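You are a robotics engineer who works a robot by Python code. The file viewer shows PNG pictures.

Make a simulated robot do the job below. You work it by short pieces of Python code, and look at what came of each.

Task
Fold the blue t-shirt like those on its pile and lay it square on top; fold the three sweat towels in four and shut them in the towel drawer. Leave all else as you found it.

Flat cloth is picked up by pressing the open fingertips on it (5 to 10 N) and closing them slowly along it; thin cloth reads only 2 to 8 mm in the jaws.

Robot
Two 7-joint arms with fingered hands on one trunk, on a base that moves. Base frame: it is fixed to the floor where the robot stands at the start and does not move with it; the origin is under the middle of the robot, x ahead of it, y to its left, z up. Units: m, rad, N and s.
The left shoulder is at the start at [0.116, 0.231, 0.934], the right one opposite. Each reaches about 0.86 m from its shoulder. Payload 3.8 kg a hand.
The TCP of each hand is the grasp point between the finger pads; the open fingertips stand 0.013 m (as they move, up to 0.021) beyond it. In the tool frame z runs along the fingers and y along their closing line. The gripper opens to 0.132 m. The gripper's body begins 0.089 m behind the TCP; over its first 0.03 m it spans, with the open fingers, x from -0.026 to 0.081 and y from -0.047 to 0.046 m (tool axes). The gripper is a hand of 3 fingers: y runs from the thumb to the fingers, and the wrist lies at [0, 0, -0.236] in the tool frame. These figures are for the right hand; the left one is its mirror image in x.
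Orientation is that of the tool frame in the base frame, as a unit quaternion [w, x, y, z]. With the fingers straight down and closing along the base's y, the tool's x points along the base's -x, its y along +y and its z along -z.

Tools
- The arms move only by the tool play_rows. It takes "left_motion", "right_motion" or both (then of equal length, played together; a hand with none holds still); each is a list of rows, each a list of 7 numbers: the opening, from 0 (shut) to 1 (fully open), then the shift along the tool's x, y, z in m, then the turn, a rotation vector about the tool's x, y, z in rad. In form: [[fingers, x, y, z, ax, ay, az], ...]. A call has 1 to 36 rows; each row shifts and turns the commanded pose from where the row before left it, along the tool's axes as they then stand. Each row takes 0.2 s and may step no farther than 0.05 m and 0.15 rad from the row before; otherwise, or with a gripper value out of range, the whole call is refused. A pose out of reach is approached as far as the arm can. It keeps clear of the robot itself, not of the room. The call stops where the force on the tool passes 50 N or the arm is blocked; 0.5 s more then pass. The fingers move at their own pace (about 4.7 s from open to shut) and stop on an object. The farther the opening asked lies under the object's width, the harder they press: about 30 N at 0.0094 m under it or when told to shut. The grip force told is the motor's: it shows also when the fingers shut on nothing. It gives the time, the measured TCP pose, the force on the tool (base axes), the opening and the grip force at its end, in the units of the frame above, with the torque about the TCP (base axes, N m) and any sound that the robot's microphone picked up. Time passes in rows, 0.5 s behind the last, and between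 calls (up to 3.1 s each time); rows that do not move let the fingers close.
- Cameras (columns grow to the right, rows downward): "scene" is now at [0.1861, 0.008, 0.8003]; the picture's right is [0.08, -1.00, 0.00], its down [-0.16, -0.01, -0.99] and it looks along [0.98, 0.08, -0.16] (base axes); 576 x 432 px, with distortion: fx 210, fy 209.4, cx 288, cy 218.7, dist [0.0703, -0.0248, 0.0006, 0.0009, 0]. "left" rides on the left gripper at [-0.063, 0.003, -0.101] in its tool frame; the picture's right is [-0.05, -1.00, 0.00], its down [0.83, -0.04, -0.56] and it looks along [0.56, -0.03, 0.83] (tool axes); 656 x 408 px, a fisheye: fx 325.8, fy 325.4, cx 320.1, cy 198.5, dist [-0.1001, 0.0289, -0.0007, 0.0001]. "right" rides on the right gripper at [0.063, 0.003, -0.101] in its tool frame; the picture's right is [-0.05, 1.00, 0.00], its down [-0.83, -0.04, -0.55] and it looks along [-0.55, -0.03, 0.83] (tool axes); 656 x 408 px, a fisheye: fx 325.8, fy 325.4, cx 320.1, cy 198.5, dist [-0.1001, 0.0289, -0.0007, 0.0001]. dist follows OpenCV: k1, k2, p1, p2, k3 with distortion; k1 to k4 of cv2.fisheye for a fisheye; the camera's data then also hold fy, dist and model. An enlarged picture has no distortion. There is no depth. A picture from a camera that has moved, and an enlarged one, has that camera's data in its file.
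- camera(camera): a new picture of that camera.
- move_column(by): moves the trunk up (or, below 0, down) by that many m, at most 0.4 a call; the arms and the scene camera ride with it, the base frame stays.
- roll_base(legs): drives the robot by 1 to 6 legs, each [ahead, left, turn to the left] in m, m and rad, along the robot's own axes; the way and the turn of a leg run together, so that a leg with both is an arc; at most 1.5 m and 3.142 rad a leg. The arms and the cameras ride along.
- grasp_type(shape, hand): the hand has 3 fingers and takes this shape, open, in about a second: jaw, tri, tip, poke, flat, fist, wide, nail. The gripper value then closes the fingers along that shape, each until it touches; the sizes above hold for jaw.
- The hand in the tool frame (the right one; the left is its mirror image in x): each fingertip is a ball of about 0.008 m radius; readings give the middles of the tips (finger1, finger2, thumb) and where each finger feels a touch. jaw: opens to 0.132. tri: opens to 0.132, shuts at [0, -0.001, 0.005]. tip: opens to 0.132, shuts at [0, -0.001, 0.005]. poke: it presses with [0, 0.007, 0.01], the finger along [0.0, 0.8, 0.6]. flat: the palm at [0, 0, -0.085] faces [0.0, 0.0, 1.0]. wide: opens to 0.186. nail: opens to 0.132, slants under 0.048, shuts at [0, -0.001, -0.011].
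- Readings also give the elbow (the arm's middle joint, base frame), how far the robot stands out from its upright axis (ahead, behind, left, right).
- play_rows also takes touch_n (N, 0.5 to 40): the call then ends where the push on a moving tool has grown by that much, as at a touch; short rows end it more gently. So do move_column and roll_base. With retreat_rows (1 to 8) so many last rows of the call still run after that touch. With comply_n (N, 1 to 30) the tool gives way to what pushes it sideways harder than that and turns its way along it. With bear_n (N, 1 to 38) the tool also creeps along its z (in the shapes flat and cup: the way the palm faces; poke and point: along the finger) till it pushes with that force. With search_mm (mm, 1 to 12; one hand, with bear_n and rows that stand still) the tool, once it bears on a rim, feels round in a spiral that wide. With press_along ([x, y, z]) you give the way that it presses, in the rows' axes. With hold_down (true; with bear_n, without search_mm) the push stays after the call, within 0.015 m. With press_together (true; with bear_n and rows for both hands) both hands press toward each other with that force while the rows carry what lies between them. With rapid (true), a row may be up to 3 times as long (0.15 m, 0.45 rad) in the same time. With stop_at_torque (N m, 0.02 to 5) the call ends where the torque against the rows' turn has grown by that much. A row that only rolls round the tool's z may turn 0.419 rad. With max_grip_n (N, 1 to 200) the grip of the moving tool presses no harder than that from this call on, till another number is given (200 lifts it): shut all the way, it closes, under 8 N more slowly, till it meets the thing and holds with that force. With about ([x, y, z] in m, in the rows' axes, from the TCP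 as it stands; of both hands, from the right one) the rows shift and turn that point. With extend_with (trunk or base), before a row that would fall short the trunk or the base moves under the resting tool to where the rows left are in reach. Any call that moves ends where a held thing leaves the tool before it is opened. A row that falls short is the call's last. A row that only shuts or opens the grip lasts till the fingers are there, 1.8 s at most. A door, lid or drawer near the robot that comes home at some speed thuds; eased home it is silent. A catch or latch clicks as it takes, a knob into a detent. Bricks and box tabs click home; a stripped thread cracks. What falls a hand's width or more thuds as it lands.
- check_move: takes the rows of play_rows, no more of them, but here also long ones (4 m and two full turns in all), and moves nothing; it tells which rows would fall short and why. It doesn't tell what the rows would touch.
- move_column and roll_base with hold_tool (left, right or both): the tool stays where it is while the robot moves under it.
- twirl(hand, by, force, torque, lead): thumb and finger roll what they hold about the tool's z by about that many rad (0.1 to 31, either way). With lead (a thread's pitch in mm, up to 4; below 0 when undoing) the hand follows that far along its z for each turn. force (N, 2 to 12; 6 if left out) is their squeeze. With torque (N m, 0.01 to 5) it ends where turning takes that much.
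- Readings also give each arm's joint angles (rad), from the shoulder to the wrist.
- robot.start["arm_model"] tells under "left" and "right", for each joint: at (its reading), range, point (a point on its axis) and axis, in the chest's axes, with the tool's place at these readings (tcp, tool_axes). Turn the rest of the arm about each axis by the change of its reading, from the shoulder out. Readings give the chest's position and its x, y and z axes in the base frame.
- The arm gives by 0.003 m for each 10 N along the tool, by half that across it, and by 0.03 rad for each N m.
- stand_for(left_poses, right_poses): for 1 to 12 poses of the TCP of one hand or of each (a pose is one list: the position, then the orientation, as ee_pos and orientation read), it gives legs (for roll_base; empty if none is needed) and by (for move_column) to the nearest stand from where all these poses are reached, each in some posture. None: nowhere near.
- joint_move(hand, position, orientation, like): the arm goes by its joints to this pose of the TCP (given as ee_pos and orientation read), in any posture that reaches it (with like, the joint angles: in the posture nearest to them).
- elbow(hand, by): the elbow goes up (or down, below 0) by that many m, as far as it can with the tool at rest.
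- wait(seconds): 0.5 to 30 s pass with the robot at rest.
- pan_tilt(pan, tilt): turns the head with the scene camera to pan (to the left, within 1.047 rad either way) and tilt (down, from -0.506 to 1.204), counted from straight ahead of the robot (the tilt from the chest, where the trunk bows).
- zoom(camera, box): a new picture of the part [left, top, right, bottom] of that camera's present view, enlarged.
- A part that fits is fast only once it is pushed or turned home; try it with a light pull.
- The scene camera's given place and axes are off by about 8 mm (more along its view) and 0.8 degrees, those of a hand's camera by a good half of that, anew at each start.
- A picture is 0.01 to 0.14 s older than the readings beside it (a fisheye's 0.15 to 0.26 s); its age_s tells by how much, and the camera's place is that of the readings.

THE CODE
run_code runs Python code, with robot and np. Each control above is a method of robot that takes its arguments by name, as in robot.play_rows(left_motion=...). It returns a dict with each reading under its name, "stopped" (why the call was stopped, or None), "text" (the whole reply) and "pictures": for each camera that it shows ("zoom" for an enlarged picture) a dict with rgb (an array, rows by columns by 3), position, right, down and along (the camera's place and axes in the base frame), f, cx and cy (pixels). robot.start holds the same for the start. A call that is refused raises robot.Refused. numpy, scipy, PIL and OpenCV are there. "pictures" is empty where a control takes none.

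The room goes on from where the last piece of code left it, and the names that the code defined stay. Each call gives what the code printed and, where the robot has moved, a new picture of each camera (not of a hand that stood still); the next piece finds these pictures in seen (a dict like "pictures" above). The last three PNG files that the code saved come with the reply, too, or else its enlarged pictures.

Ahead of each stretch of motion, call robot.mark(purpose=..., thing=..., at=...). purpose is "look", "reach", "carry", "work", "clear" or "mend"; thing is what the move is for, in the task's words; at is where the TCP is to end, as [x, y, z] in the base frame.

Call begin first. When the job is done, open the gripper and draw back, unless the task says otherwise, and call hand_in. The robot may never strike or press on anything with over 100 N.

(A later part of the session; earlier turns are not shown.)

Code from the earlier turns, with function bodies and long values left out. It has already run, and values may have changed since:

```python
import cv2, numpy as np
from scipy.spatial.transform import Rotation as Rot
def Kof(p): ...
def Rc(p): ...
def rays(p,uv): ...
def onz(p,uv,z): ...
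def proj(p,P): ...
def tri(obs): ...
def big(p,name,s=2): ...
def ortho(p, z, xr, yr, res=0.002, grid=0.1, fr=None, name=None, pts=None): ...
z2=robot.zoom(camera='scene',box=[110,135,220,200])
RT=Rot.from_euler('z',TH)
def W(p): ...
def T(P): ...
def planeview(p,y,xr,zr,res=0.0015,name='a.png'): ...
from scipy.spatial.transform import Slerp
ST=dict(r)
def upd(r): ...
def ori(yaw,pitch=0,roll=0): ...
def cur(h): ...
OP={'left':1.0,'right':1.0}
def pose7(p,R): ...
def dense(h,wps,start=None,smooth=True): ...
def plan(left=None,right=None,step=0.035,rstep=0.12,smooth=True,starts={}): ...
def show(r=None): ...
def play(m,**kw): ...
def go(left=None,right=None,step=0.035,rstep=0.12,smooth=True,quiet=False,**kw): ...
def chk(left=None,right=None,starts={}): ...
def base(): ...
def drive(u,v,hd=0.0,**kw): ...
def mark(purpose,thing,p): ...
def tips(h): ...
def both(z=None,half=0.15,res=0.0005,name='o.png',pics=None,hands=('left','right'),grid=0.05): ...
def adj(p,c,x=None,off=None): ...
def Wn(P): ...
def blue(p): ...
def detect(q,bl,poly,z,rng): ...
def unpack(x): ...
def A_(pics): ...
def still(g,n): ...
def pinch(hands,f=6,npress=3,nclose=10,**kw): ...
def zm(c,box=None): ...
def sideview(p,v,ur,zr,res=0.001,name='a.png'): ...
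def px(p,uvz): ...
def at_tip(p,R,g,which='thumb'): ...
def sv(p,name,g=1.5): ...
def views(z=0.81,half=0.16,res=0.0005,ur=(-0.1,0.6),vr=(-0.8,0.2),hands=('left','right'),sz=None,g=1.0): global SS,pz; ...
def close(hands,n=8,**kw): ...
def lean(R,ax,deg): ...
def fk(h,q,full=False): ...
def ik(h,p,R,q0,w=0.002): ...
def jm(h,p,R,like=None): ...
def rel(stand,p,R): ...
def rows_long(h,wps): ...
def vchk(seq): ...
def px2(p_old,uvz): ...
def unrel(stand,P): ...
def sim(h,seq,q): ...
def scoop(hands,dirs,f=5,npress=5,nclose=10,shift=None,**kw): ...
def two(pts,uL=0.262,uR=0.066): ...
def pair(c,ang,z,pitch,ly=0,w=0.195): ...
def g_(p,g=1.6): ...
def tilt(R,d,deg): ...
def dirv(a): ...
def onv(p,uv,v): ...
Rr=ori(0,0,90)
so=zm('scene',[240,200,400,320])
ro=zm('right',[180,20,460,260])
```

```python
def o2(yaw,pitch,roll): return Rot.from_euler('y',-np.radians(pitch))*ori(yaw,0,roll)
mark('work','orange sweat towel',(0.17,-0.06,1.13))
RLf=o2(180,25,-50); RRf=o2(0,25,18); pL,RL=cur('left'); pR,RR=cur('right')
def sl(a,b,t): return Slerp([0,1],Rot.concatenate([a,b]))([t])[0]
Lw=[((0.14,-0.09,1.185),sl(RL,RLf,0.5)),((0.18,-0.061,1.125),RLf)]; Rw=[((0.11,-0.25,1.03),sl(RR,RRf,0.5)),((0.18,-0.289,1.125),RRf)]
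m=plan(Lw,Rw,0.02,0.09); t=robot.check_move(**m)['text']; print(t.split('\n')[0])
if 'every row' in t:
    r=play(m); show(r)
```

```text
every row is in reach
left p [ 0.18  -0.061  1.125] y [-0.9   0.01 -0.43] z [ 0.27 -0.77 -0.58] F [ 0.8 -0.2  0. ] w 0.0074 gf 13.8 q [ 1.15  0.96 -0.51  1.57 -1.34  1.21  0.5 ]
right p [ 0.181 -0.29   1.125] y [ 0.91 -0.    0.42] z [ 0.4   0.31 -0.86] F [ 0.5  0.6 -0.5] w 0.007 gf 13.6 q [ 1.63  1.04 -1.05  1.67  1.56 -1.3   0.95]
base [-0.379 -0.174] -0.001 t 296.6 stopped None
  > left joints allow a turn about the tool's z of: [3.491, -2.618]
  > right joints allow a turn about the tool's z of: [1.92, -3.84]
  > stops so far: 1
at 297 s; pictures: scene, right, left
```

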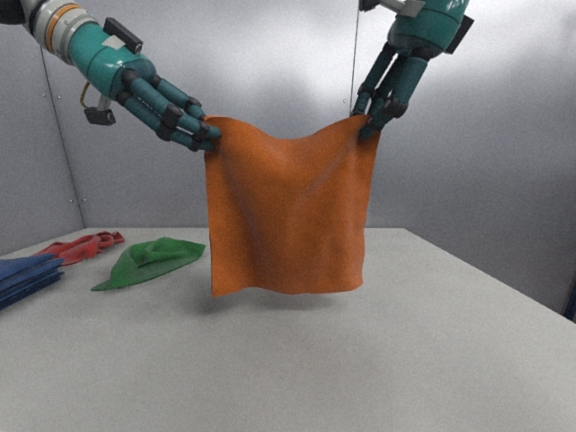

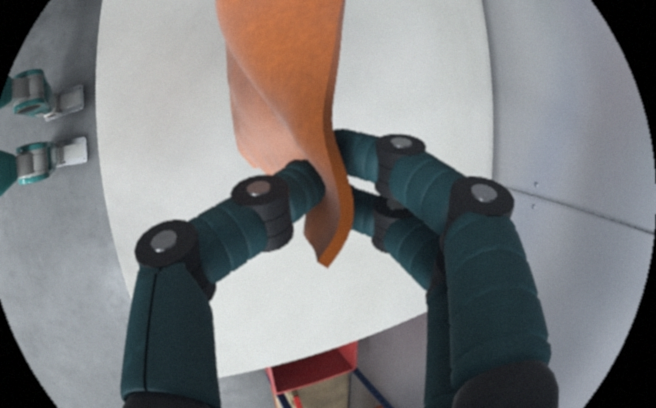

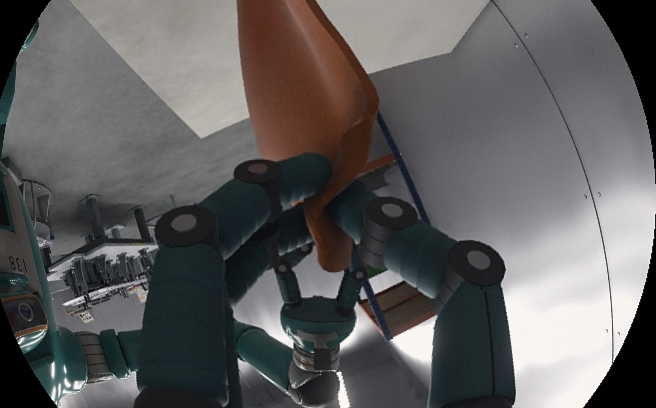

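```python
def lay(pts,vL,vR,rL,rR):
    return [((u,vL,z),o2(180,p,rl)) for (u,z,p),rl in zip(pts,rL)],[((u,vR,z),o2(0,p,rr)) for (u,z,p),rr in zip(pts,rR)]
Lw,Rw=lay([(0.27,1.115,28),(0.235,1.05,28),(0.11,0.945,25),(-0.025,0.87,20)],-0.05,-0.30,[-48,-45,-40,-35],[15,15,12,10])
m=plan(Lw,Rw,0.022,0.09); t=robot.check_move(**m)['text']; print(t.split('\n')[0])
if 'every row' in t:
    r=play(m); show(r)
    r=upd(robot.pan_tilt(pan=0.0,tilt=0.7))
    views(z=0.806,g=1.3,half=0.3,res=0.001,vr=(-0.6,0.3))
```

```text
every row is in reach
left p [-0.026 -0.051  0.871] y [-0.94 -0.01 -0.34] z [ 0.28 -0.57 -0.77] F [ 0.7 -1.4  0.1] w 0.0074 gf 13.6 q [ 0.52  1.14 -0.71  2.32 -2.05  0.92  1.01]
right p [-0.026 -0.3    0.87 ] y [0.94 0.   0.34] z [ 0.34  0.18 -0.93] F [ 0.2  1.7 -0.2] w 0.0066 gf 14.0 q [ 1.17  1.07 -1.33  2.4   0.86 -1.28  1.63]
base [-0.379 -0.174] -0.001 t 303.8 stopped None
  > left joints allow a turn about the tool's z of: [5.061, -2.793]
  > right joints allow a turn about the tool's z of: [2.094, -5.76]
  > stops so far: 1
at 305 s; pictures: scene, right, left, o1.png, o.png
```

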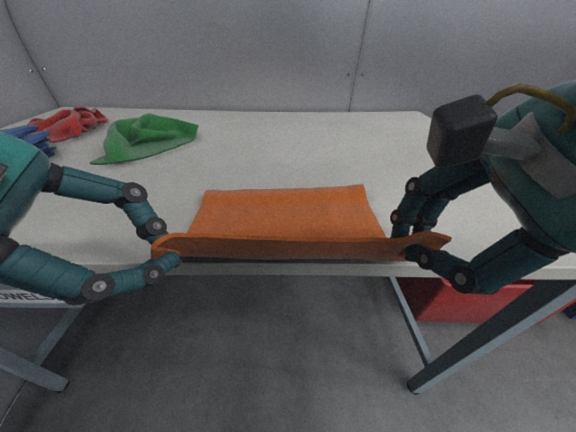

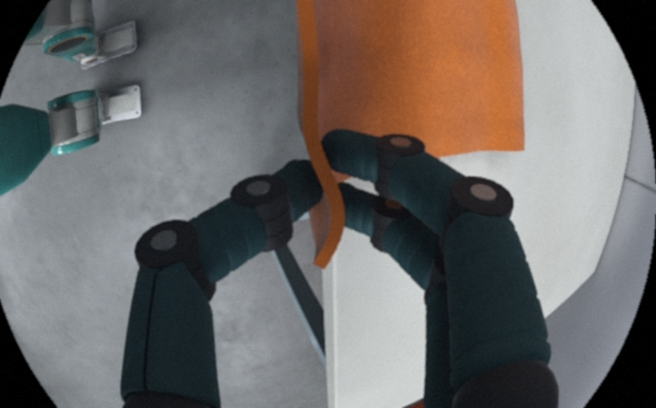

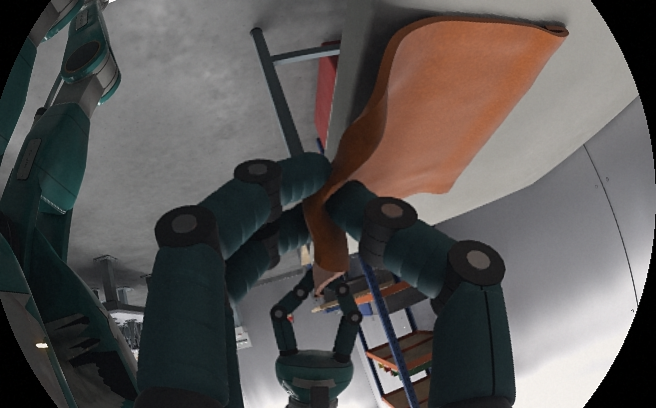

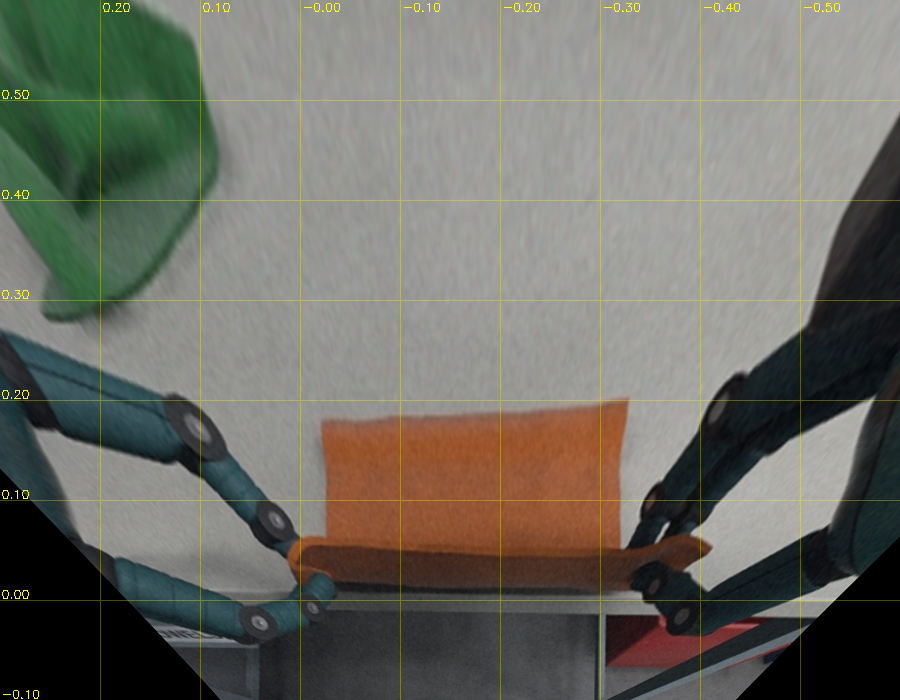

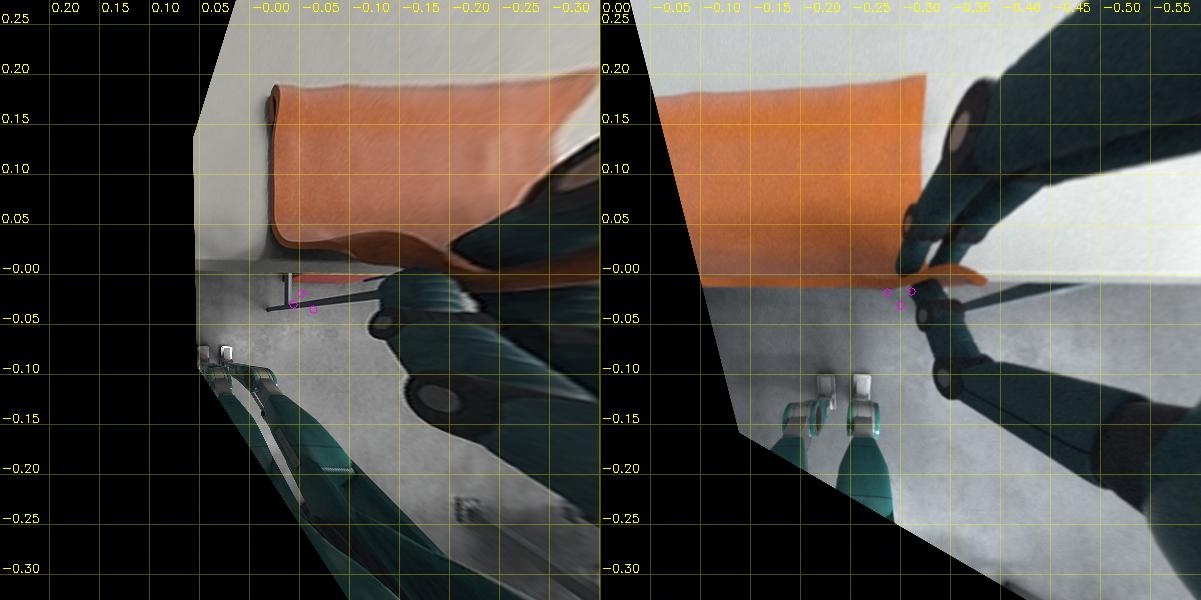

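```python
print(cur('left'), cur('right'))
```

```text
(array([-0.026 , -0.0506,  0.8715]), Rotation.from_matrix(array([[-0.1895, -0.9414,  0.2789],
                            [-0.8183, -0.0056, -0.5748],
                            [ 0.5427, -0.3372, -0.7693]]))) (array([-0.0257, -0.2996,  0.8704]), Rotation.from_matrix(array([[-0.062 ,  0.9399,  0.3357],
                            [ 0.984 ,  0.0013,  0.1779],
                            [ 0.1668,  0.3414, -0.925 ]])))
at 305 s; pictures: none, as the robot has not moved
```

```python
S=A_(robot.camera(camera='scene')['pictures'])
ps=S['scene']
c=proj(ps,W((0.12,-0.17,0.805)))[0]; print(c)
z=zm('scene',[int(c[0]-80),int(c[1]-60),int(c[0]+80),int(c[1]+60)]); sv(z,'a.png')
zl=zm('left',[60,0,600,408]); sv(zl,'b.png')
zr=zm('right',[60,0,600,408]); sv(zr,'c.png')
```

```text
[283.7017 210.3516]
at 305 s; pictures: a.png, b.png, c.png
```

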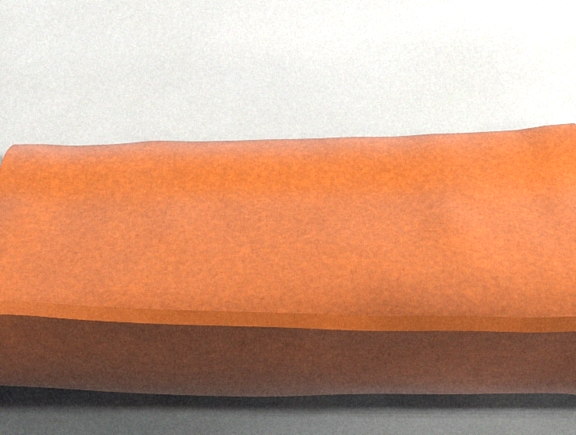

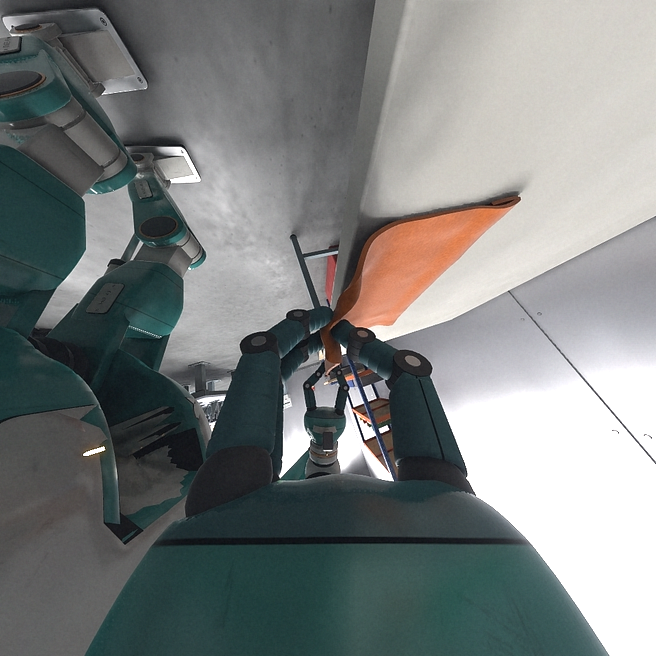

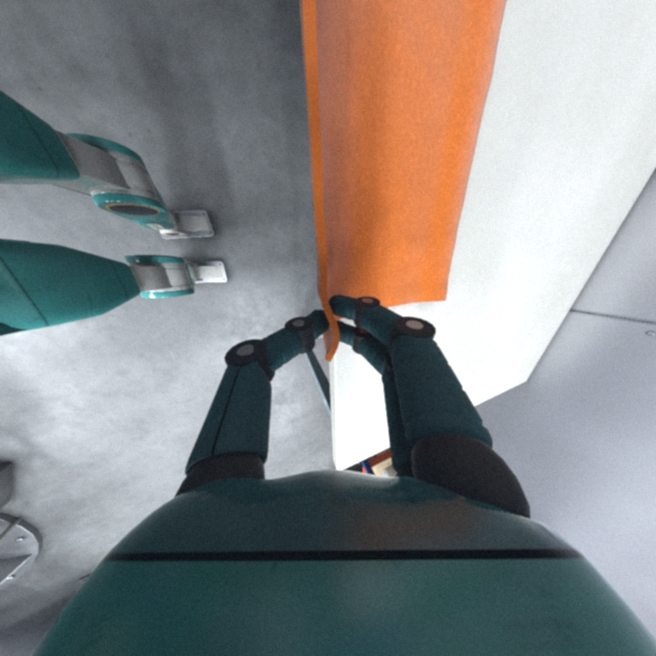

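```python
pl=A_(robot.camera(camera='left')['pictures'])['left']
c=proj(pl,W((0.16,-0.025,0.808)))[0]; print(c)
z=zm('left',[int(c[0]-55),int(c[1]-45),int(c[0]+45),int(c[1]+55)]); sv(z,'a.png')
c=proj(ps,W((0.1,-0.17,0.805)))[0]
z2=zm('scene',[int(c[0]-130),int(c[1]-90),int(c[0]+130),int(c[1]+90)]); sv(z2,'b.png')
views(hands=())
```

```text
[552.1357  32.1119]
Traceback (most recent call last):
  File "code120", line 3, in <module>
    z=zm('left',[int(c[0]-55),int(c[1]-45),int(c[0]+45),int(c[1]+55)]); sv(z,'a.png')
  File "code22", line 4, in zm
    return adj(robot.zoom(camera=c,box=box)['pictures']['zoom'],c)
               ~~~~~~~~~~^^^^^^^^^^^^^^^^^^
Refused: -12 is not a number from 0 to 408
at 305 s; pictures: none, as the robot has not moved
```

```python
z=zm('left',[480,0,600,90]); sv(z,'a.png')
c=proj(ps,W((0.1,-0.17,0.805)))[0]
z2=zm('scene',[int(c[0]-130),int(c[1]-90),int(c[0]+130),int(c[1]+90)]); sv(z2,'b.png')
views(hands=())
```

```text
at 305 s; pictures: a.png, b.png, o1.png
```

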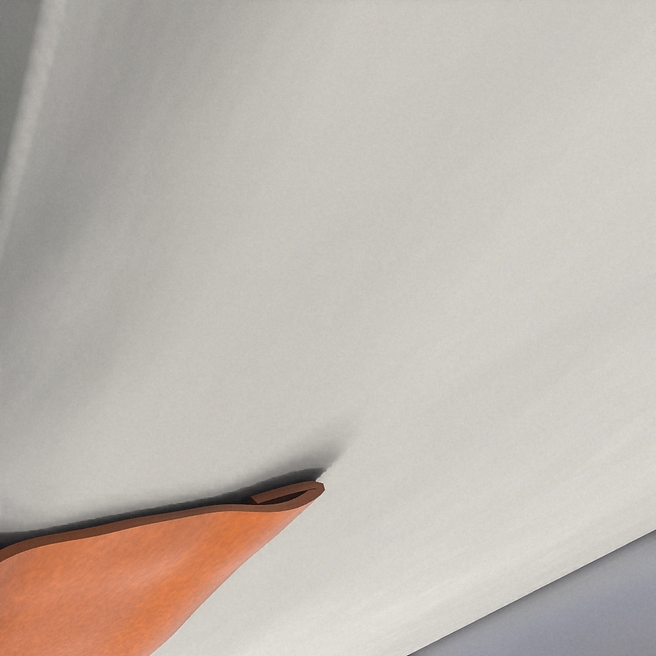

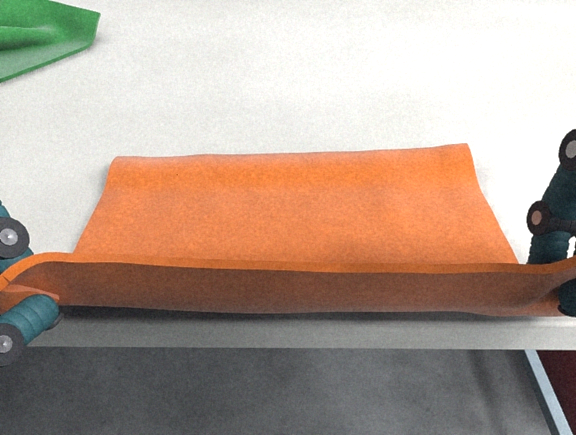

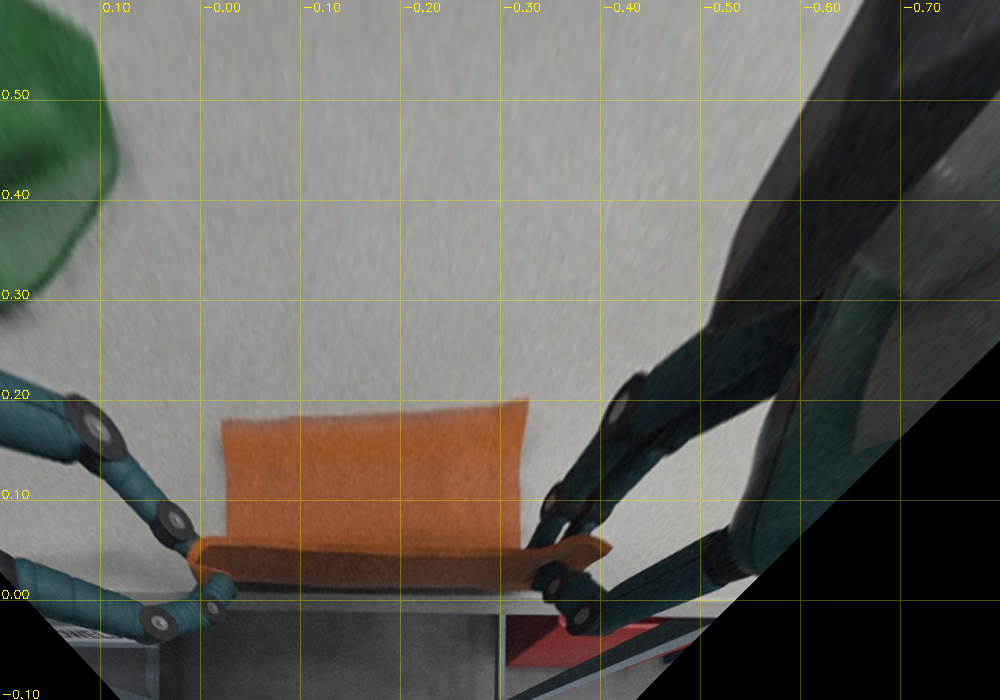

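```python
print(ST.keys())
print(base())
```

```text
dict_keys(['stopped', 'text', 't', 'left_ee_pos', 'left_orientation', 'left_wrist_force', 'left_moment', 'left_grip_width', 'left_grasp_force', 'left_shape', 'left_fingertips', 'left_joint angles', 'left_elbow', 'right_ee_pos', 'right_orientation', 'right_wrist_force', 'right_moment', 'right_grip_width', 'right_grasp_force', 'right_shape', 'right_fingertips', 'right_joint angles', 'right_elbow', 'trunk travel left (down, up)', 'robot x, y, heading', 'stands out', 'chest position', 'chest axes', 'head pan, tilt', 'pictures', "left joints allow a turn about the tool's z of", "right joints allow a turn about the tool's z of", 'left_mean force', 'left_touch', 'right_mean force', 'left hand out of reach, approached as far as the arm can', 'stops so far', 'stopped in leg 1', 'cut short', 'stopped in row 4 (left hand)'])
(array([-0.379 , -0.1742]), -0.0010000000000000009)
at 305 s; pictures: none, as the robot has not moved
```

```python
print(ST['stands out'], ST['left_joint angles'], ST['right_joint angles'])
vL,vR=-0.054,-0.297
for pts,rL,rR in [
 ([(-0.02,0.98,15),(-0.015,1.10,10),(0.0,1.04,5),(0.12,0.95,0),(0.30,0.87,0)],[-45,-55,-50,-45,-35],[20,40,35,25,15]),
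 ([(-0.02,0.98,20),(-0.015,1.10,20),(0.0,1.04,15),(0.12,0.95,10),(0.30,0.87,15)],[-45,-55,-50,-45,-35],[20,40,35,25,15]),
 ([(-0.02,0.98,10),(-0.015,1.10,10),(0.0,1.04,5),(0.12,0.95,5),(0.30,0.87,10)],[-40,-50,-45,-40,-35],[15,20,20,15,10]),
 ]:
    Lw,Rw=lay(pts,vL,vR,rL,rR)
    Lw=[(p,R,0) for p,R in Lw]; Rw=[(p,R,0) for p,R in Rw]
    chk(Lw,Rw)
```

```text
[0.4, 0.28, 0.58, 0.53] [0.517, 1.143, -0.707, 2.32, -2.047, 0.922, 1.005] [1.173, 1.073, -1.326, 2.402, 0.862, -1.285, 1.627]
17 left hand would fall short: row 16, 17 (row 16: the arm is stretched; short by 0.007 m and 0.0 rad; the last pose is in reach with the trunk moved by -0.05 m; with extend_with the robot looks for a place from which the rows are in reach)
right hand would fall short: row 17 (row 17: the arm is stretched; short by 0.038 m and 0.035 rad; the last pose is in reach with the trunk moved by -0.05 m; with extend_with the robot looks for a place from which the rows are in reach)
left fingertips at the last pose, as now bent (base frame): [[0.858, -0.126, 0.86], [0.851, -0.145, 0.874], [0.87, -0.138, 0.869]]
right fingertips at the last pose, as now bent (base frame): [[0.808, -0.359, 0.869], [0.801, -0.381, 0.863], [0.791, -0.367, 0.869]]
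17 every row is in reach
left fingertips at the last pose, as now bent (base frame): [[0.861, -0.127, 0.858], [0.851, -0.144, 0.871], [0.87, -0.138, 0.871]]
right fingertips at the last pose, as now bent (base frame): [[0.808, -0.359, 0.871], [0.803, -0.382, 0.865], [0.792, -0.367, 0.867]]
17 left hand would fall short: row 17 (row 17: the arm is stretched; short by 0.013 m and 0.0 rad; the last pose is in reach with the trunk moved by -0.1 m; with extend_with the robot looks for a place from which the rows are in reach)
right hand would fall short: row 17 (row 17: the arm is stretched; short by 0.003 m and 0.0 rad; the last pose is in reach with the trunk moved by -0.1 m; with extend_with the robot looks for a place from which the rows are in reach)
left fingertips at the last pose, as now bent (base frame): [[0.86, -0.126, 0.859], [0.851, -0.144, 0.872], [0.87, -0.138, 0.871]]
right fingertips at the last pose, as now bent (base frame): [[0.808, -0.359, 0.869], [0.802, -0.382, 0.865], [0.791, -0.367, 0.868]]
at 305 s; pictures: scene
```

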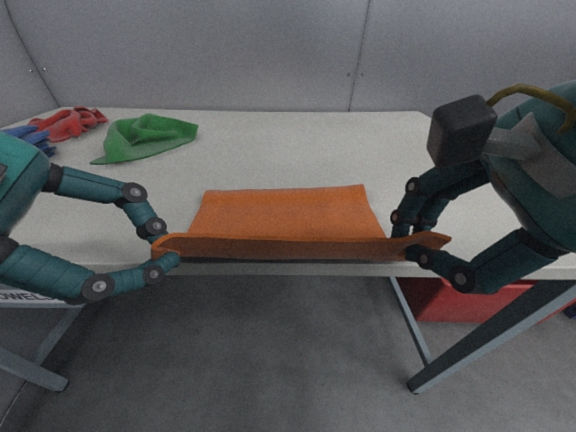

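```python
mark('mend','orange sweat towel',(-0.015,vL,1.10))
Lw,Rw=lay([(-0.02,0.98,20),(-0.015,1.10,20)],vL,vR,[-45,-55],[20,40])
Lw=[(p,R,0) for p,R in Lw]; Rw=[(p,R,0) for p,R in Rw]
r=go(Lw,Rw,step=0.03)
```

```text
left p [-0.015 -0.054  1.099] y [-0.94  0.   -0.34] z [ 0.2  -0.82 -0.54] F [ 0.6 -1.   0. ] w 0.0074 gf 13.5 q [ 0.67  1.34 -0.27  2.28 -1.18  0.92  0.75]
right p [-0.015 -0.296  1.101] y [0.94 0.   0.34] z [ 0.26  0.64 -0.72] F [ 0.1  1.7 -0.3] w 0.0062 gf 13.6 q [ 1.3   1.56 -0.87  2.36  1.88 -0.85  1.  ]
base [-0.379 -0.174] -0.001 t 307.2 stopped None
  > left joints allow a turn about the tool's z of: [3.84, -2.443]
  > right joints allow a turn about the tool's z of: [2.094, -4.014]
  > stops so far: 1
at 307 s; pictures: scene, right, left
```

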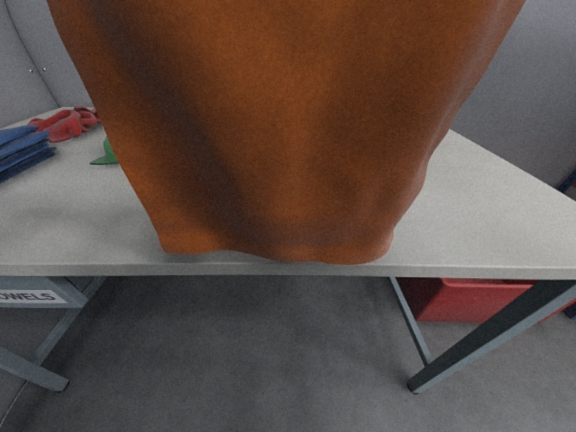

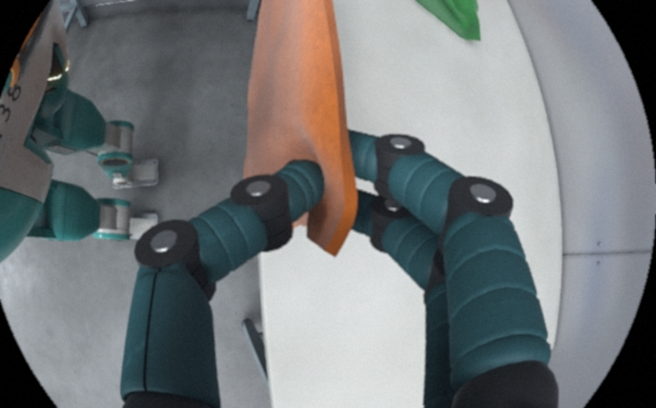

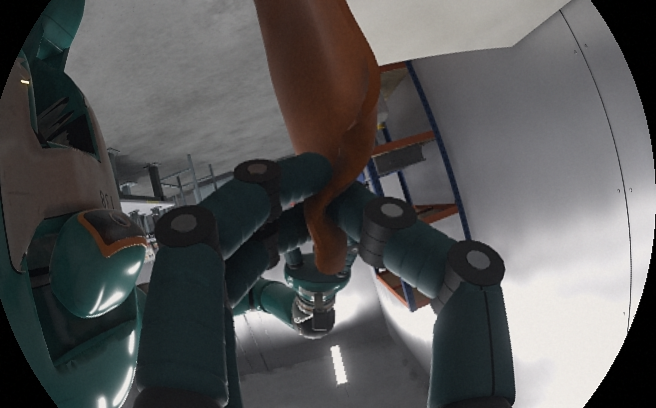

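```python
z=zm('scene',[140,180,420,300]); sv(z,'a.png',1.6)
for uv in [(165,253),(280,262),(385,258)]:
    ps=A_(seen)['scene']
    d=rays(ps,uv)[0]; o=np.array(ps['position'])
    print([np.round(T(o+d*(zz-o[2])/d[2]),3) for zz in (0.81,0.83,0.85)])
print(T(ps['position']))
zr=zm('right',[200,0,440,240]); sv(zr,'b.png')
```

```text
[array([ 0.023, -0.013,  0.81 ]), array([ 0.006, -0.027,  0.83 ]), array([-0.011, -0.042,  0.85 ])]
[array([ 0.006, -0.166,  0.81 ]), array([-0.01 , -0.166,  0.83 ]), array([-0.025, -0.167,  0.85 ])]
[array([ 0.012, -0.303,  0.81 ]), array([-0.004, -0.291,  0.83 ]), array([-0.02, -0.28,  0.85])]
[-0.1645 -0.1721  1.031 ]
at 310 s; pictures: a.png, b.png
```

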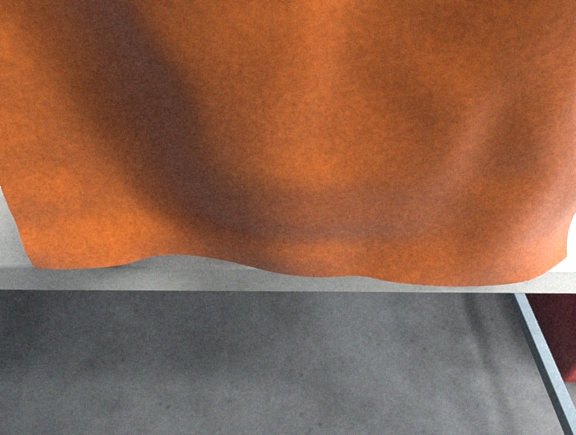

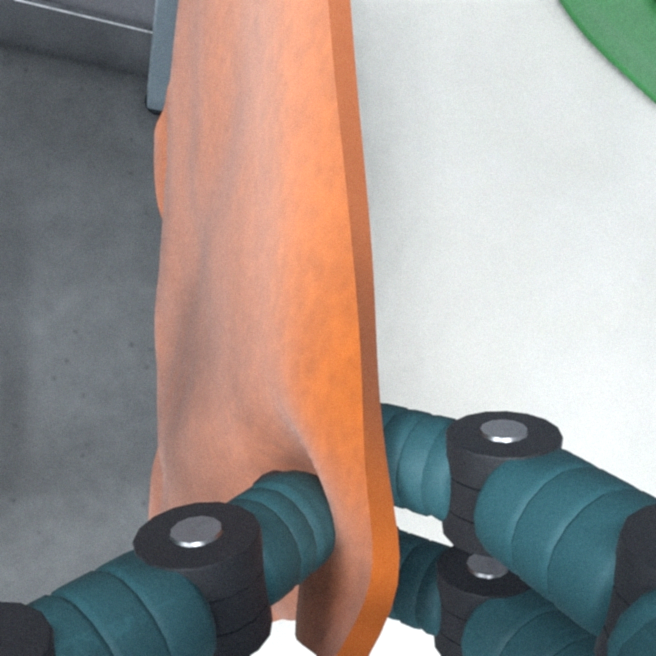

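```python
mark('work','orange sweat towel',(0.275,vL,0.872))
Lw,Rw=lay([(-0.035,1.045,20),(0.03,0.985,15),(0.14,0.92,10),(0.275,0.872,15)],vL,vR,[-52,-48,-42,-35],[35,30,22,15])
Lw=[(p,R,0) for p,R in Lw]; Rw=[(p,R,0) for p,R in Rw]
chk(Lw,Rw)
r=go(Lw,Rw,step=0.022)
views(ur=(-0.1,0.5),vr=(-0.55,0.2),hands=())
```

```text
10 every row is in reach
left fingertips at the last pose, as now bent (base frame): [[0.836, -0.12, 0.86], [0.827, -0.138, 0.873], [0.846, -0.131, 0.873]]
right fingertips at the last pose, as now bent (base frame): [[0.783, -0.35, 0.872], [0.778, -0.373, 0.866], [0.767, -0.359, 0.868]]
left p [ 0.275 -0.055  0.872] y [-0.97 -0.   -0.26] z [ 0.21 -0.57 -0.79] F [ 0.3 -0.1  0.1] w 0.0074 gf 13.7 q [ 1.21  0.58 -0.8   0.8  -1.51  1.13  0.13]
right p [ 0.274 -0.296  0.87 ] y [0.97 0.   0.26] z [ 0.25  0.26 -0.93] F [-0.1 -0.  -0.2] w 0.0039 gf 14.3 q [ 1.41  0.61 -1.24  0.92  1.56 -1.07  0.51]
base [-0.379 -0.174] -0.001 t 315.0 stopped None
  > left joints allow a turn about the tool's z of: [3.142, -2.793]
  > right joints allow a turn about the tool's z of: [2.443, -3.491]
  > stops so far: 1
at 315 s; pictures: scene, right, left, o1.png
```

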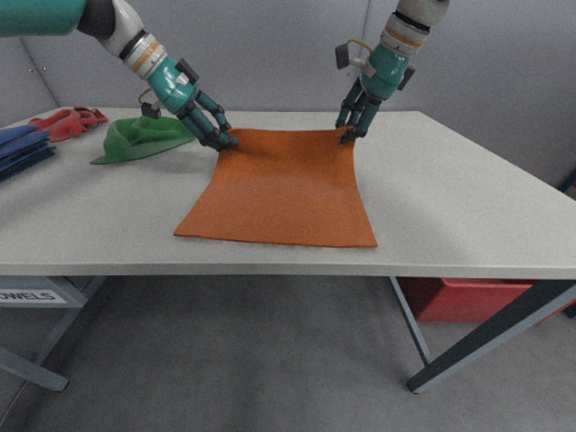

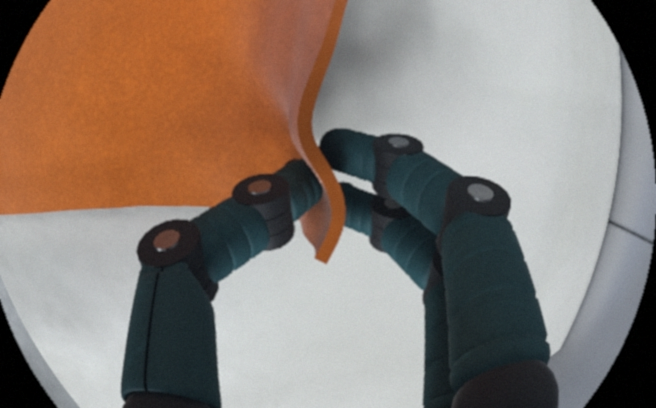

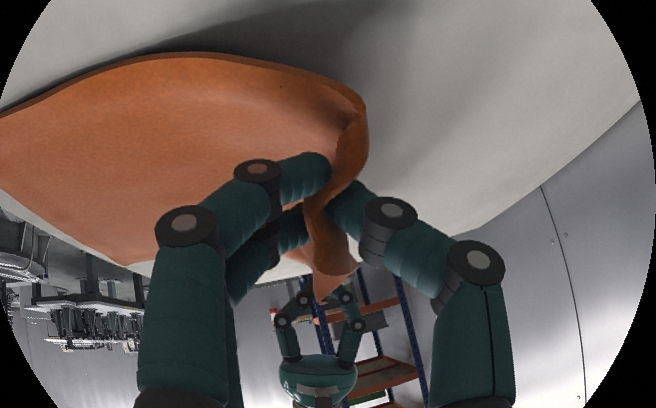

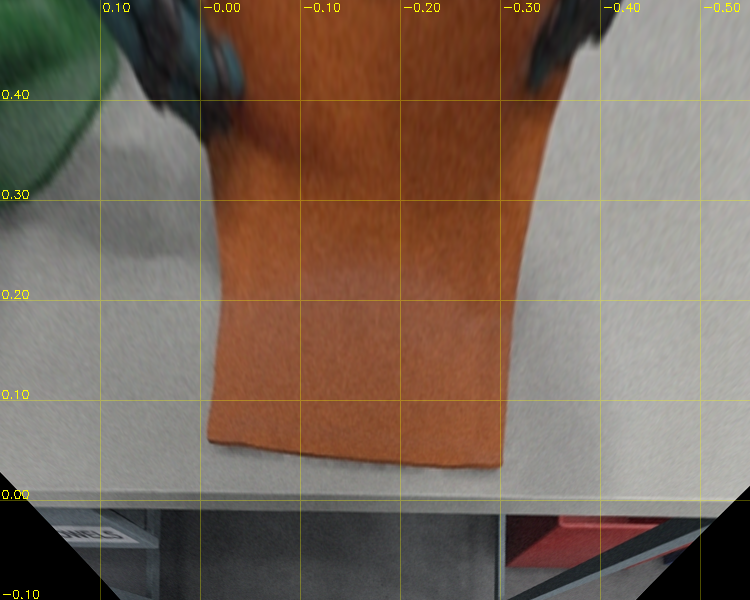

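```python
za=zm('scene',[190,100,270,170]); sv(za,'a.png',1.4)
zb=zm('scene',[305,95,385,165]); sv(zb,'b.png',1.4)
zc=zm('scene',[160,110,400,260]); sv(zc,'c.png',1.2)
print(tips('left'),tips('right'))
```

```text
[[ 0.2699 -0.048   0.8611]
 [ 0.2656 -0.0679  0.8735]
 [ 0.2817 -0.056   0.8735]] [[ 0.2812 -0.283   0.872 ]
 [ 0.283  -0.3058  0.8659]
 [ 0.2679 -0.2953  0.8663]]
at 316 s; pictures: a.png, b.png, c.png
```

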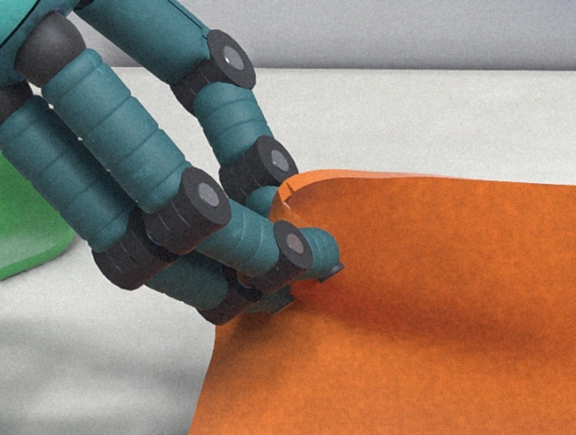

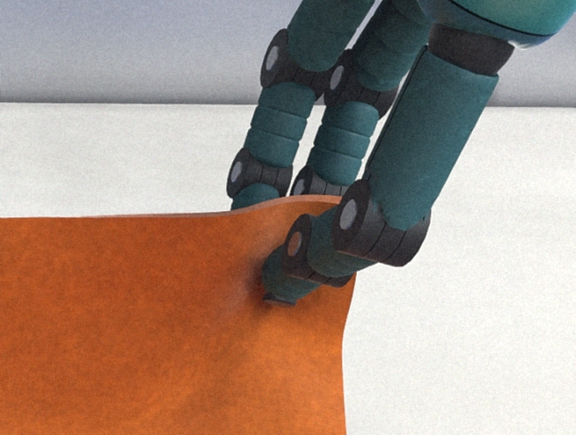

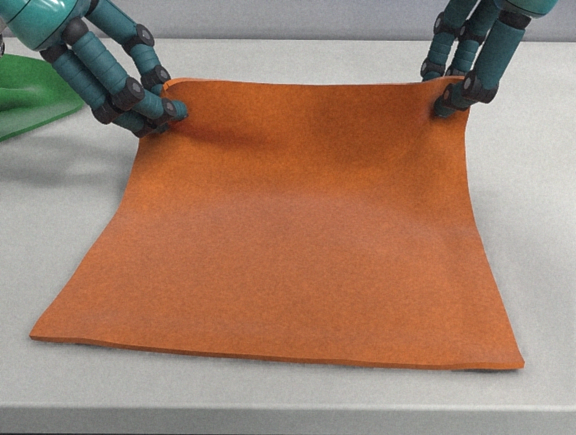

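```python
Rz=lambda a: Rot.from_euler('z',np.radians(a))
Lw=[((0.205,-0.048,0.912),Rz(-2)*o2(180,22,-35),0),((0.135,-0.041,0.880),Rz(-4)*o2(180,32,-35),0),((0.080,-0.036,0.840),Rz(-5)*o2(180,40,-33),0)]
Rw=[((0.192,-0.290,0.912),Rz(-2)*o2(0,22,15),0),((0.120,-0.283,0.878),Rz(-4)*o2(0,32,15),0),((0.063,-0.278,0.834),Rz(-5)*o2(0,40,15),0)]
chk(Lw+[((0.03,-0.036,0.84),None,0.2),((0.0,-0.02,0.88),Rz(-5)*o2(180,25,-33),0.2)],Rw+[((0.015,-0.278,0.834),None,0.2),((-0.01,-0.30,0.88),Rz(-5)*o2(0,25,15),0.2)])
```

```text
9 every row is in reach
left fingertips at the last pose, as now bent (base frame): [[0.585, -0.009, 0.868], [0.572, -0.025, 0.879], [0.591, -0.02, 0.882]]
right fingertips at the last pose, as now bent (base frame): [[0.51, -0.276, 0.883], [0.504, -0.299, 0.877], [0.494, -0.283, 0.876]]
at 316 s; pictures: scene
```

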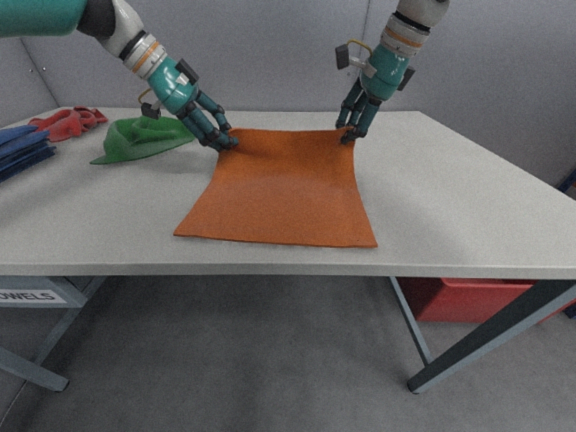

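```python
mark('work','orange sweat towel',Lw[-1][0])
r=go(Lw,Rw,step=0.02)
views(ur=(-0.1,0.4),vr=(-0.45,0.1),hands=())
zc=zm('scene',[150,130,410,290]); sv(zc,'c.png',1.2)
print(tips('left'),tips('right'))
```

```text
left p [ 0.08  -0.035  0.84 ] y [-0.76  0.07 -0.64] z [ 0.48 -0.6  -0.64] F [ 0.9 -0.2  0.1] w 0.0059 gf 14.2 q [ 0.53  1.04 -0.75  2.01 -2.14  0.62  0.6 ]
right p [ 0.063 -0.277  0.834] y [ 0.76 -0.07  0.64] z [ 0.64  0.21 -0.74] F [-0.1  0.5 -0.1] w 0.0039 gf 14.0 q [ 1.07  0.94 -1.43  2.2   0.29 -1.19  1.76]
base [-0.379 -0.174] -0.001 t 318.7 stopped None
  > left joints allow a turn about the tool's z of: [4.538, -3.316]
  > right joints allow a turn about the tool's z of: [2.793, -5.934]
  > stops so far: 1
[[ 0.08   -0.0273  0.8266]
 [ 0.0706 -0.0463  0.8379]
 [ 0.0855 -0.0361  0.8435]] [[ 0.0709 -0.2653  0.8382]
 [ 0.073  -0.2884  0.8334]
 [ 0.0601 -0.2767  0.8274]]
at 319 s; pictures: scene, right, left, o1.png, c.png
```

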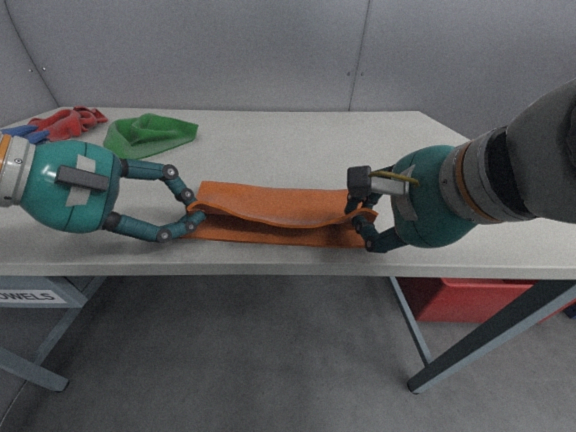

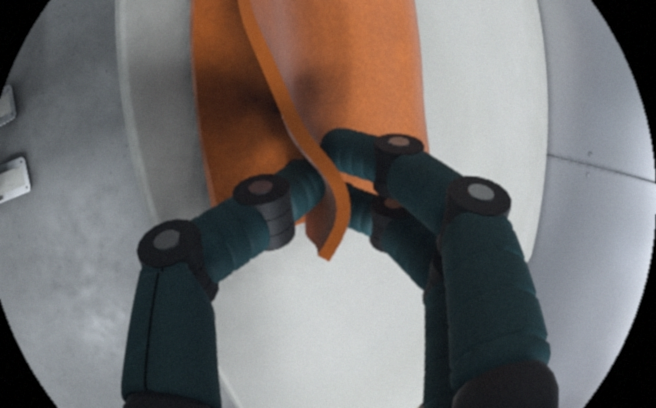

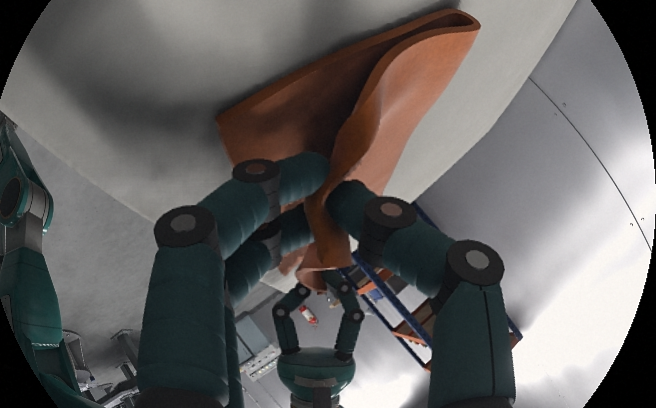

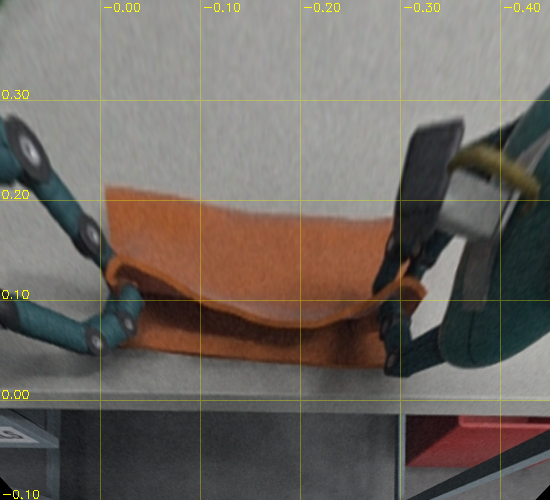

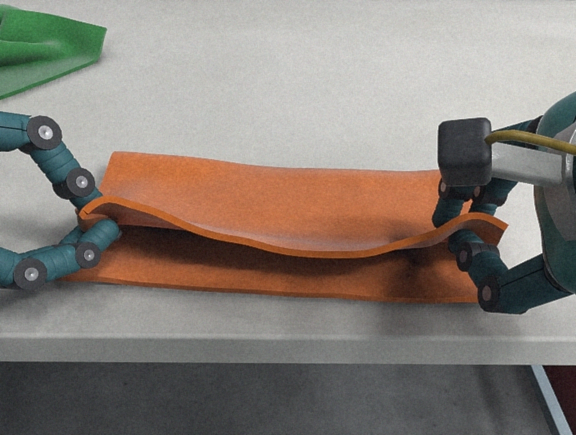

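```python
mark('clear','orange sweat towel',(0.0,0.03,0.92))
pL,RL=cur('left'); pR,RR=cur('right')
dl=RL.inv().apply([-0.001,0,0.0008]); dr=RR.inv().apply([-0.001,0,0.0004])
m1={'left_motion':[[0.2,*map(float,dl),0,0,0]]*4,'right_motion':[[0.2,*map(float,dr),0,0,0]]*4}
st={'left':(pL+np.array([-0.004,0,0.0032]),RL),'right':(pR+np.array([-0.004,0,0.0016]),RR)}
```

```text
at 319 s; pictures: none, as the robot has not moved
```

```python
OP['left']=OP['right']=0.2
Lw=[((0.025,-0.030,0.842),None,0.2),((0.0,0.02,0.875),Rz(-5)*o2(180,28,-33),0.2),((0.02,0.16,0.96),o2(170,15,-25),0.2)]
Rw=[((0.008,-0.275,0.834),None,0.2),((-0.005,-0.27,0.872),Rz(-5)*o2(5,28,15),0.2),((0.06,-0.20,0.93),o2(45,10,10),0.3)]
m2=plan(Lw,Rw,0.022,0.12,True,st)
m={k:m1[k]+m2[k] for k in m1}
print(len(m['left_motion']), robot.check_move(**m)['text'][:300])
r=play(m); show(r)
views(ur=(-0.1,0.4),vr=(-0.45,0.1),hands=())
zc=zm('scene',[150,130,410,290]); sv(zc,'c.png',1.2)
```

```text
17 every row is in reach
left fingertips at the last pose, as now bent (base frame): [[0.652, 0.159, 0.95], [0.64, 0.14, 0.958], [0.659, 0.144, 0.961]]
right fingertips at the last pose, as now bent (base frame): [[0.595, -0.194, 0.928], [0.606, -0.215, 0.928], [0.588, -0.211, 0.927]]
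left p [0.019 0.16  0.961] y [-0.93  0.16 -0.33] z [ 0.24 -0.42 -0.88] F [ 0.5 -0.2  0.4] w 0.0285 gf 0.0 q [ 0.49  1.7  -0.48  2.02 -1.21  0.96  0.18]
right p [ 0.059 -0.199  0.93 ] y [0.67 0.7  0.24] z [ 0.17  0.17 -0.97] F [0.2 0.7 0.3] w 0.0378 gf 0.0 q [ 1.57  0.78 -1.38  1.88  1.4  -1.24  0.66]
base [-0.379 -0.174] -0.001 t 322.6 stopped None
  > left joints allow a turn about the tool's z of: [3.142, -2.793]
  > right joints allow a turn about the tool's z of: [2.618, -3.665]
  > stops so far: 1
at 323 s; pictures: scene, right, left, o1.png, c.png
```

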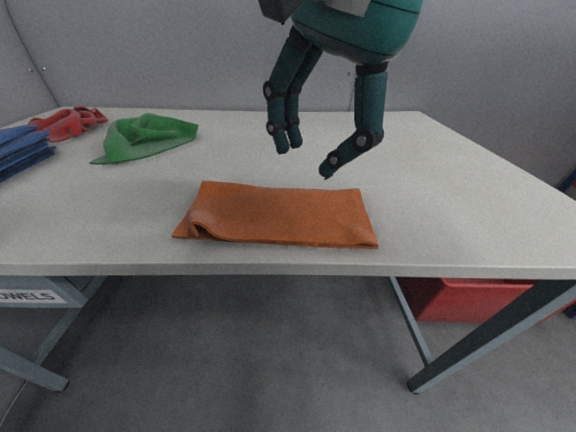

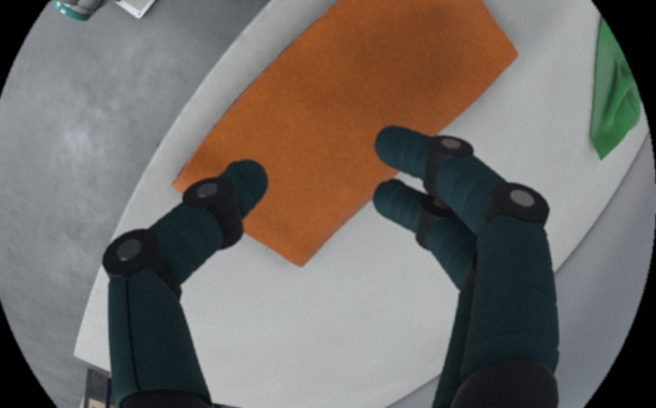

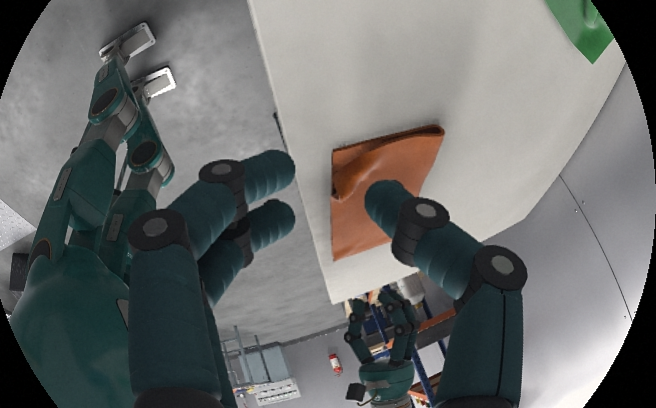

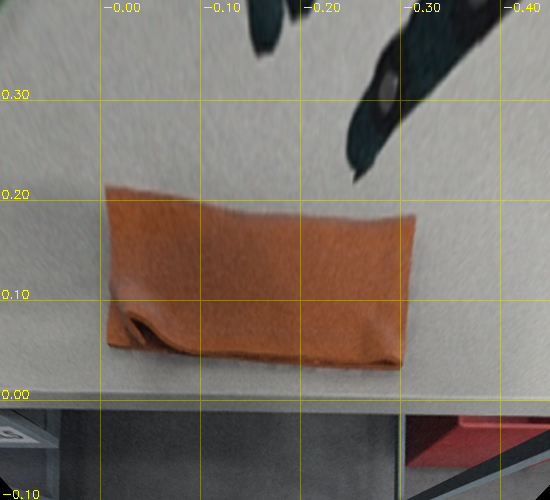

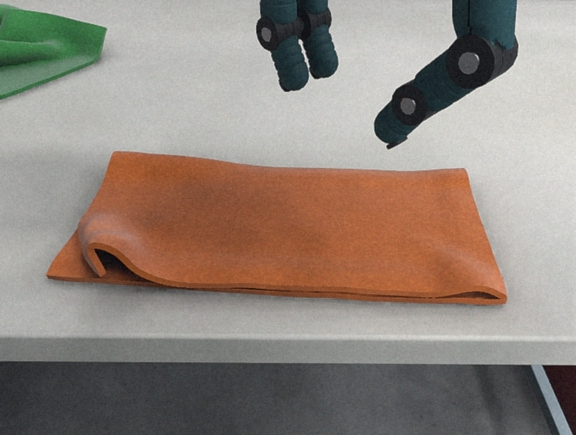

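```python
Rg=ori(88,0,-6)
mark('reach','orange sweat towel',(0.132,-0.022,0.85))
Rw=[((0.11,-0.08,0.905),ori(72,3,0),0.24),((0.132,-0.022,0.852),Rg,0.24)]
chk(None,Rw+[((0.132,-0.022,0.815),Rg,0.24),((0.128,-0.08,0.88),ori(87,0,0),0.24),((0.122,-0.155,0.92),ori(86,0,15),0.24),((0.112,-0.275,0.845),ori(85,0,40),0.24)])
r=go(None,Rw,step=0.03)
views(z=0.813,half=0.12,ur=(-0.1,0.4),vr=(-0.45,0.1))
```

```text
16 right hand would fall short: row 6, 7, 8 (row 6: the arm is stretched; short by 0.005 m and 0.017 rad; another posture of the arm reaches the last pose; with extend_with the robot looks for a place from which the rows are in reach)
right fingertips at the last pose, as now bent (base frame): [[0.621, -0.269, 0.86], [0.643, -0.277, 0.859], [0.615, -0.314, 0.823]]
left p [0.019 0.159 0.961] y [-0.93  0.16 -0.33] z [ 0.24 -0.42 -0.88] F [ 0.4 -0.2  0.3] w 0.0285 gf 0.0 q [ 0.49  1.69 -0.49  2.02 -1.22  0.96  0.19]
right p [ 0.128 -0.039  0.871] y [ 0.12  0.99 -0.07] z [ 0.01 -0.07 -1.  ] F [-0.1  0.2  0. ] w 0.0316 gf 0.1 q [ 1.72 -0.27 -1.43  0.19  1.6  -1.45 -0.66]
base [-0.379 -0.174] -0.001 t 325.0 stopped None
  > right hand out of reach, approached as far as the arm can: row 8 (row 8: the arm is stretched; short by 0.025 m and 0.087 rad)
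  > right joints allow a turn about the tool's z of: [3.665, -2.443]
  > stops so far: 1
at 325 s; pictures: scene, right, o1.png, o.png
```

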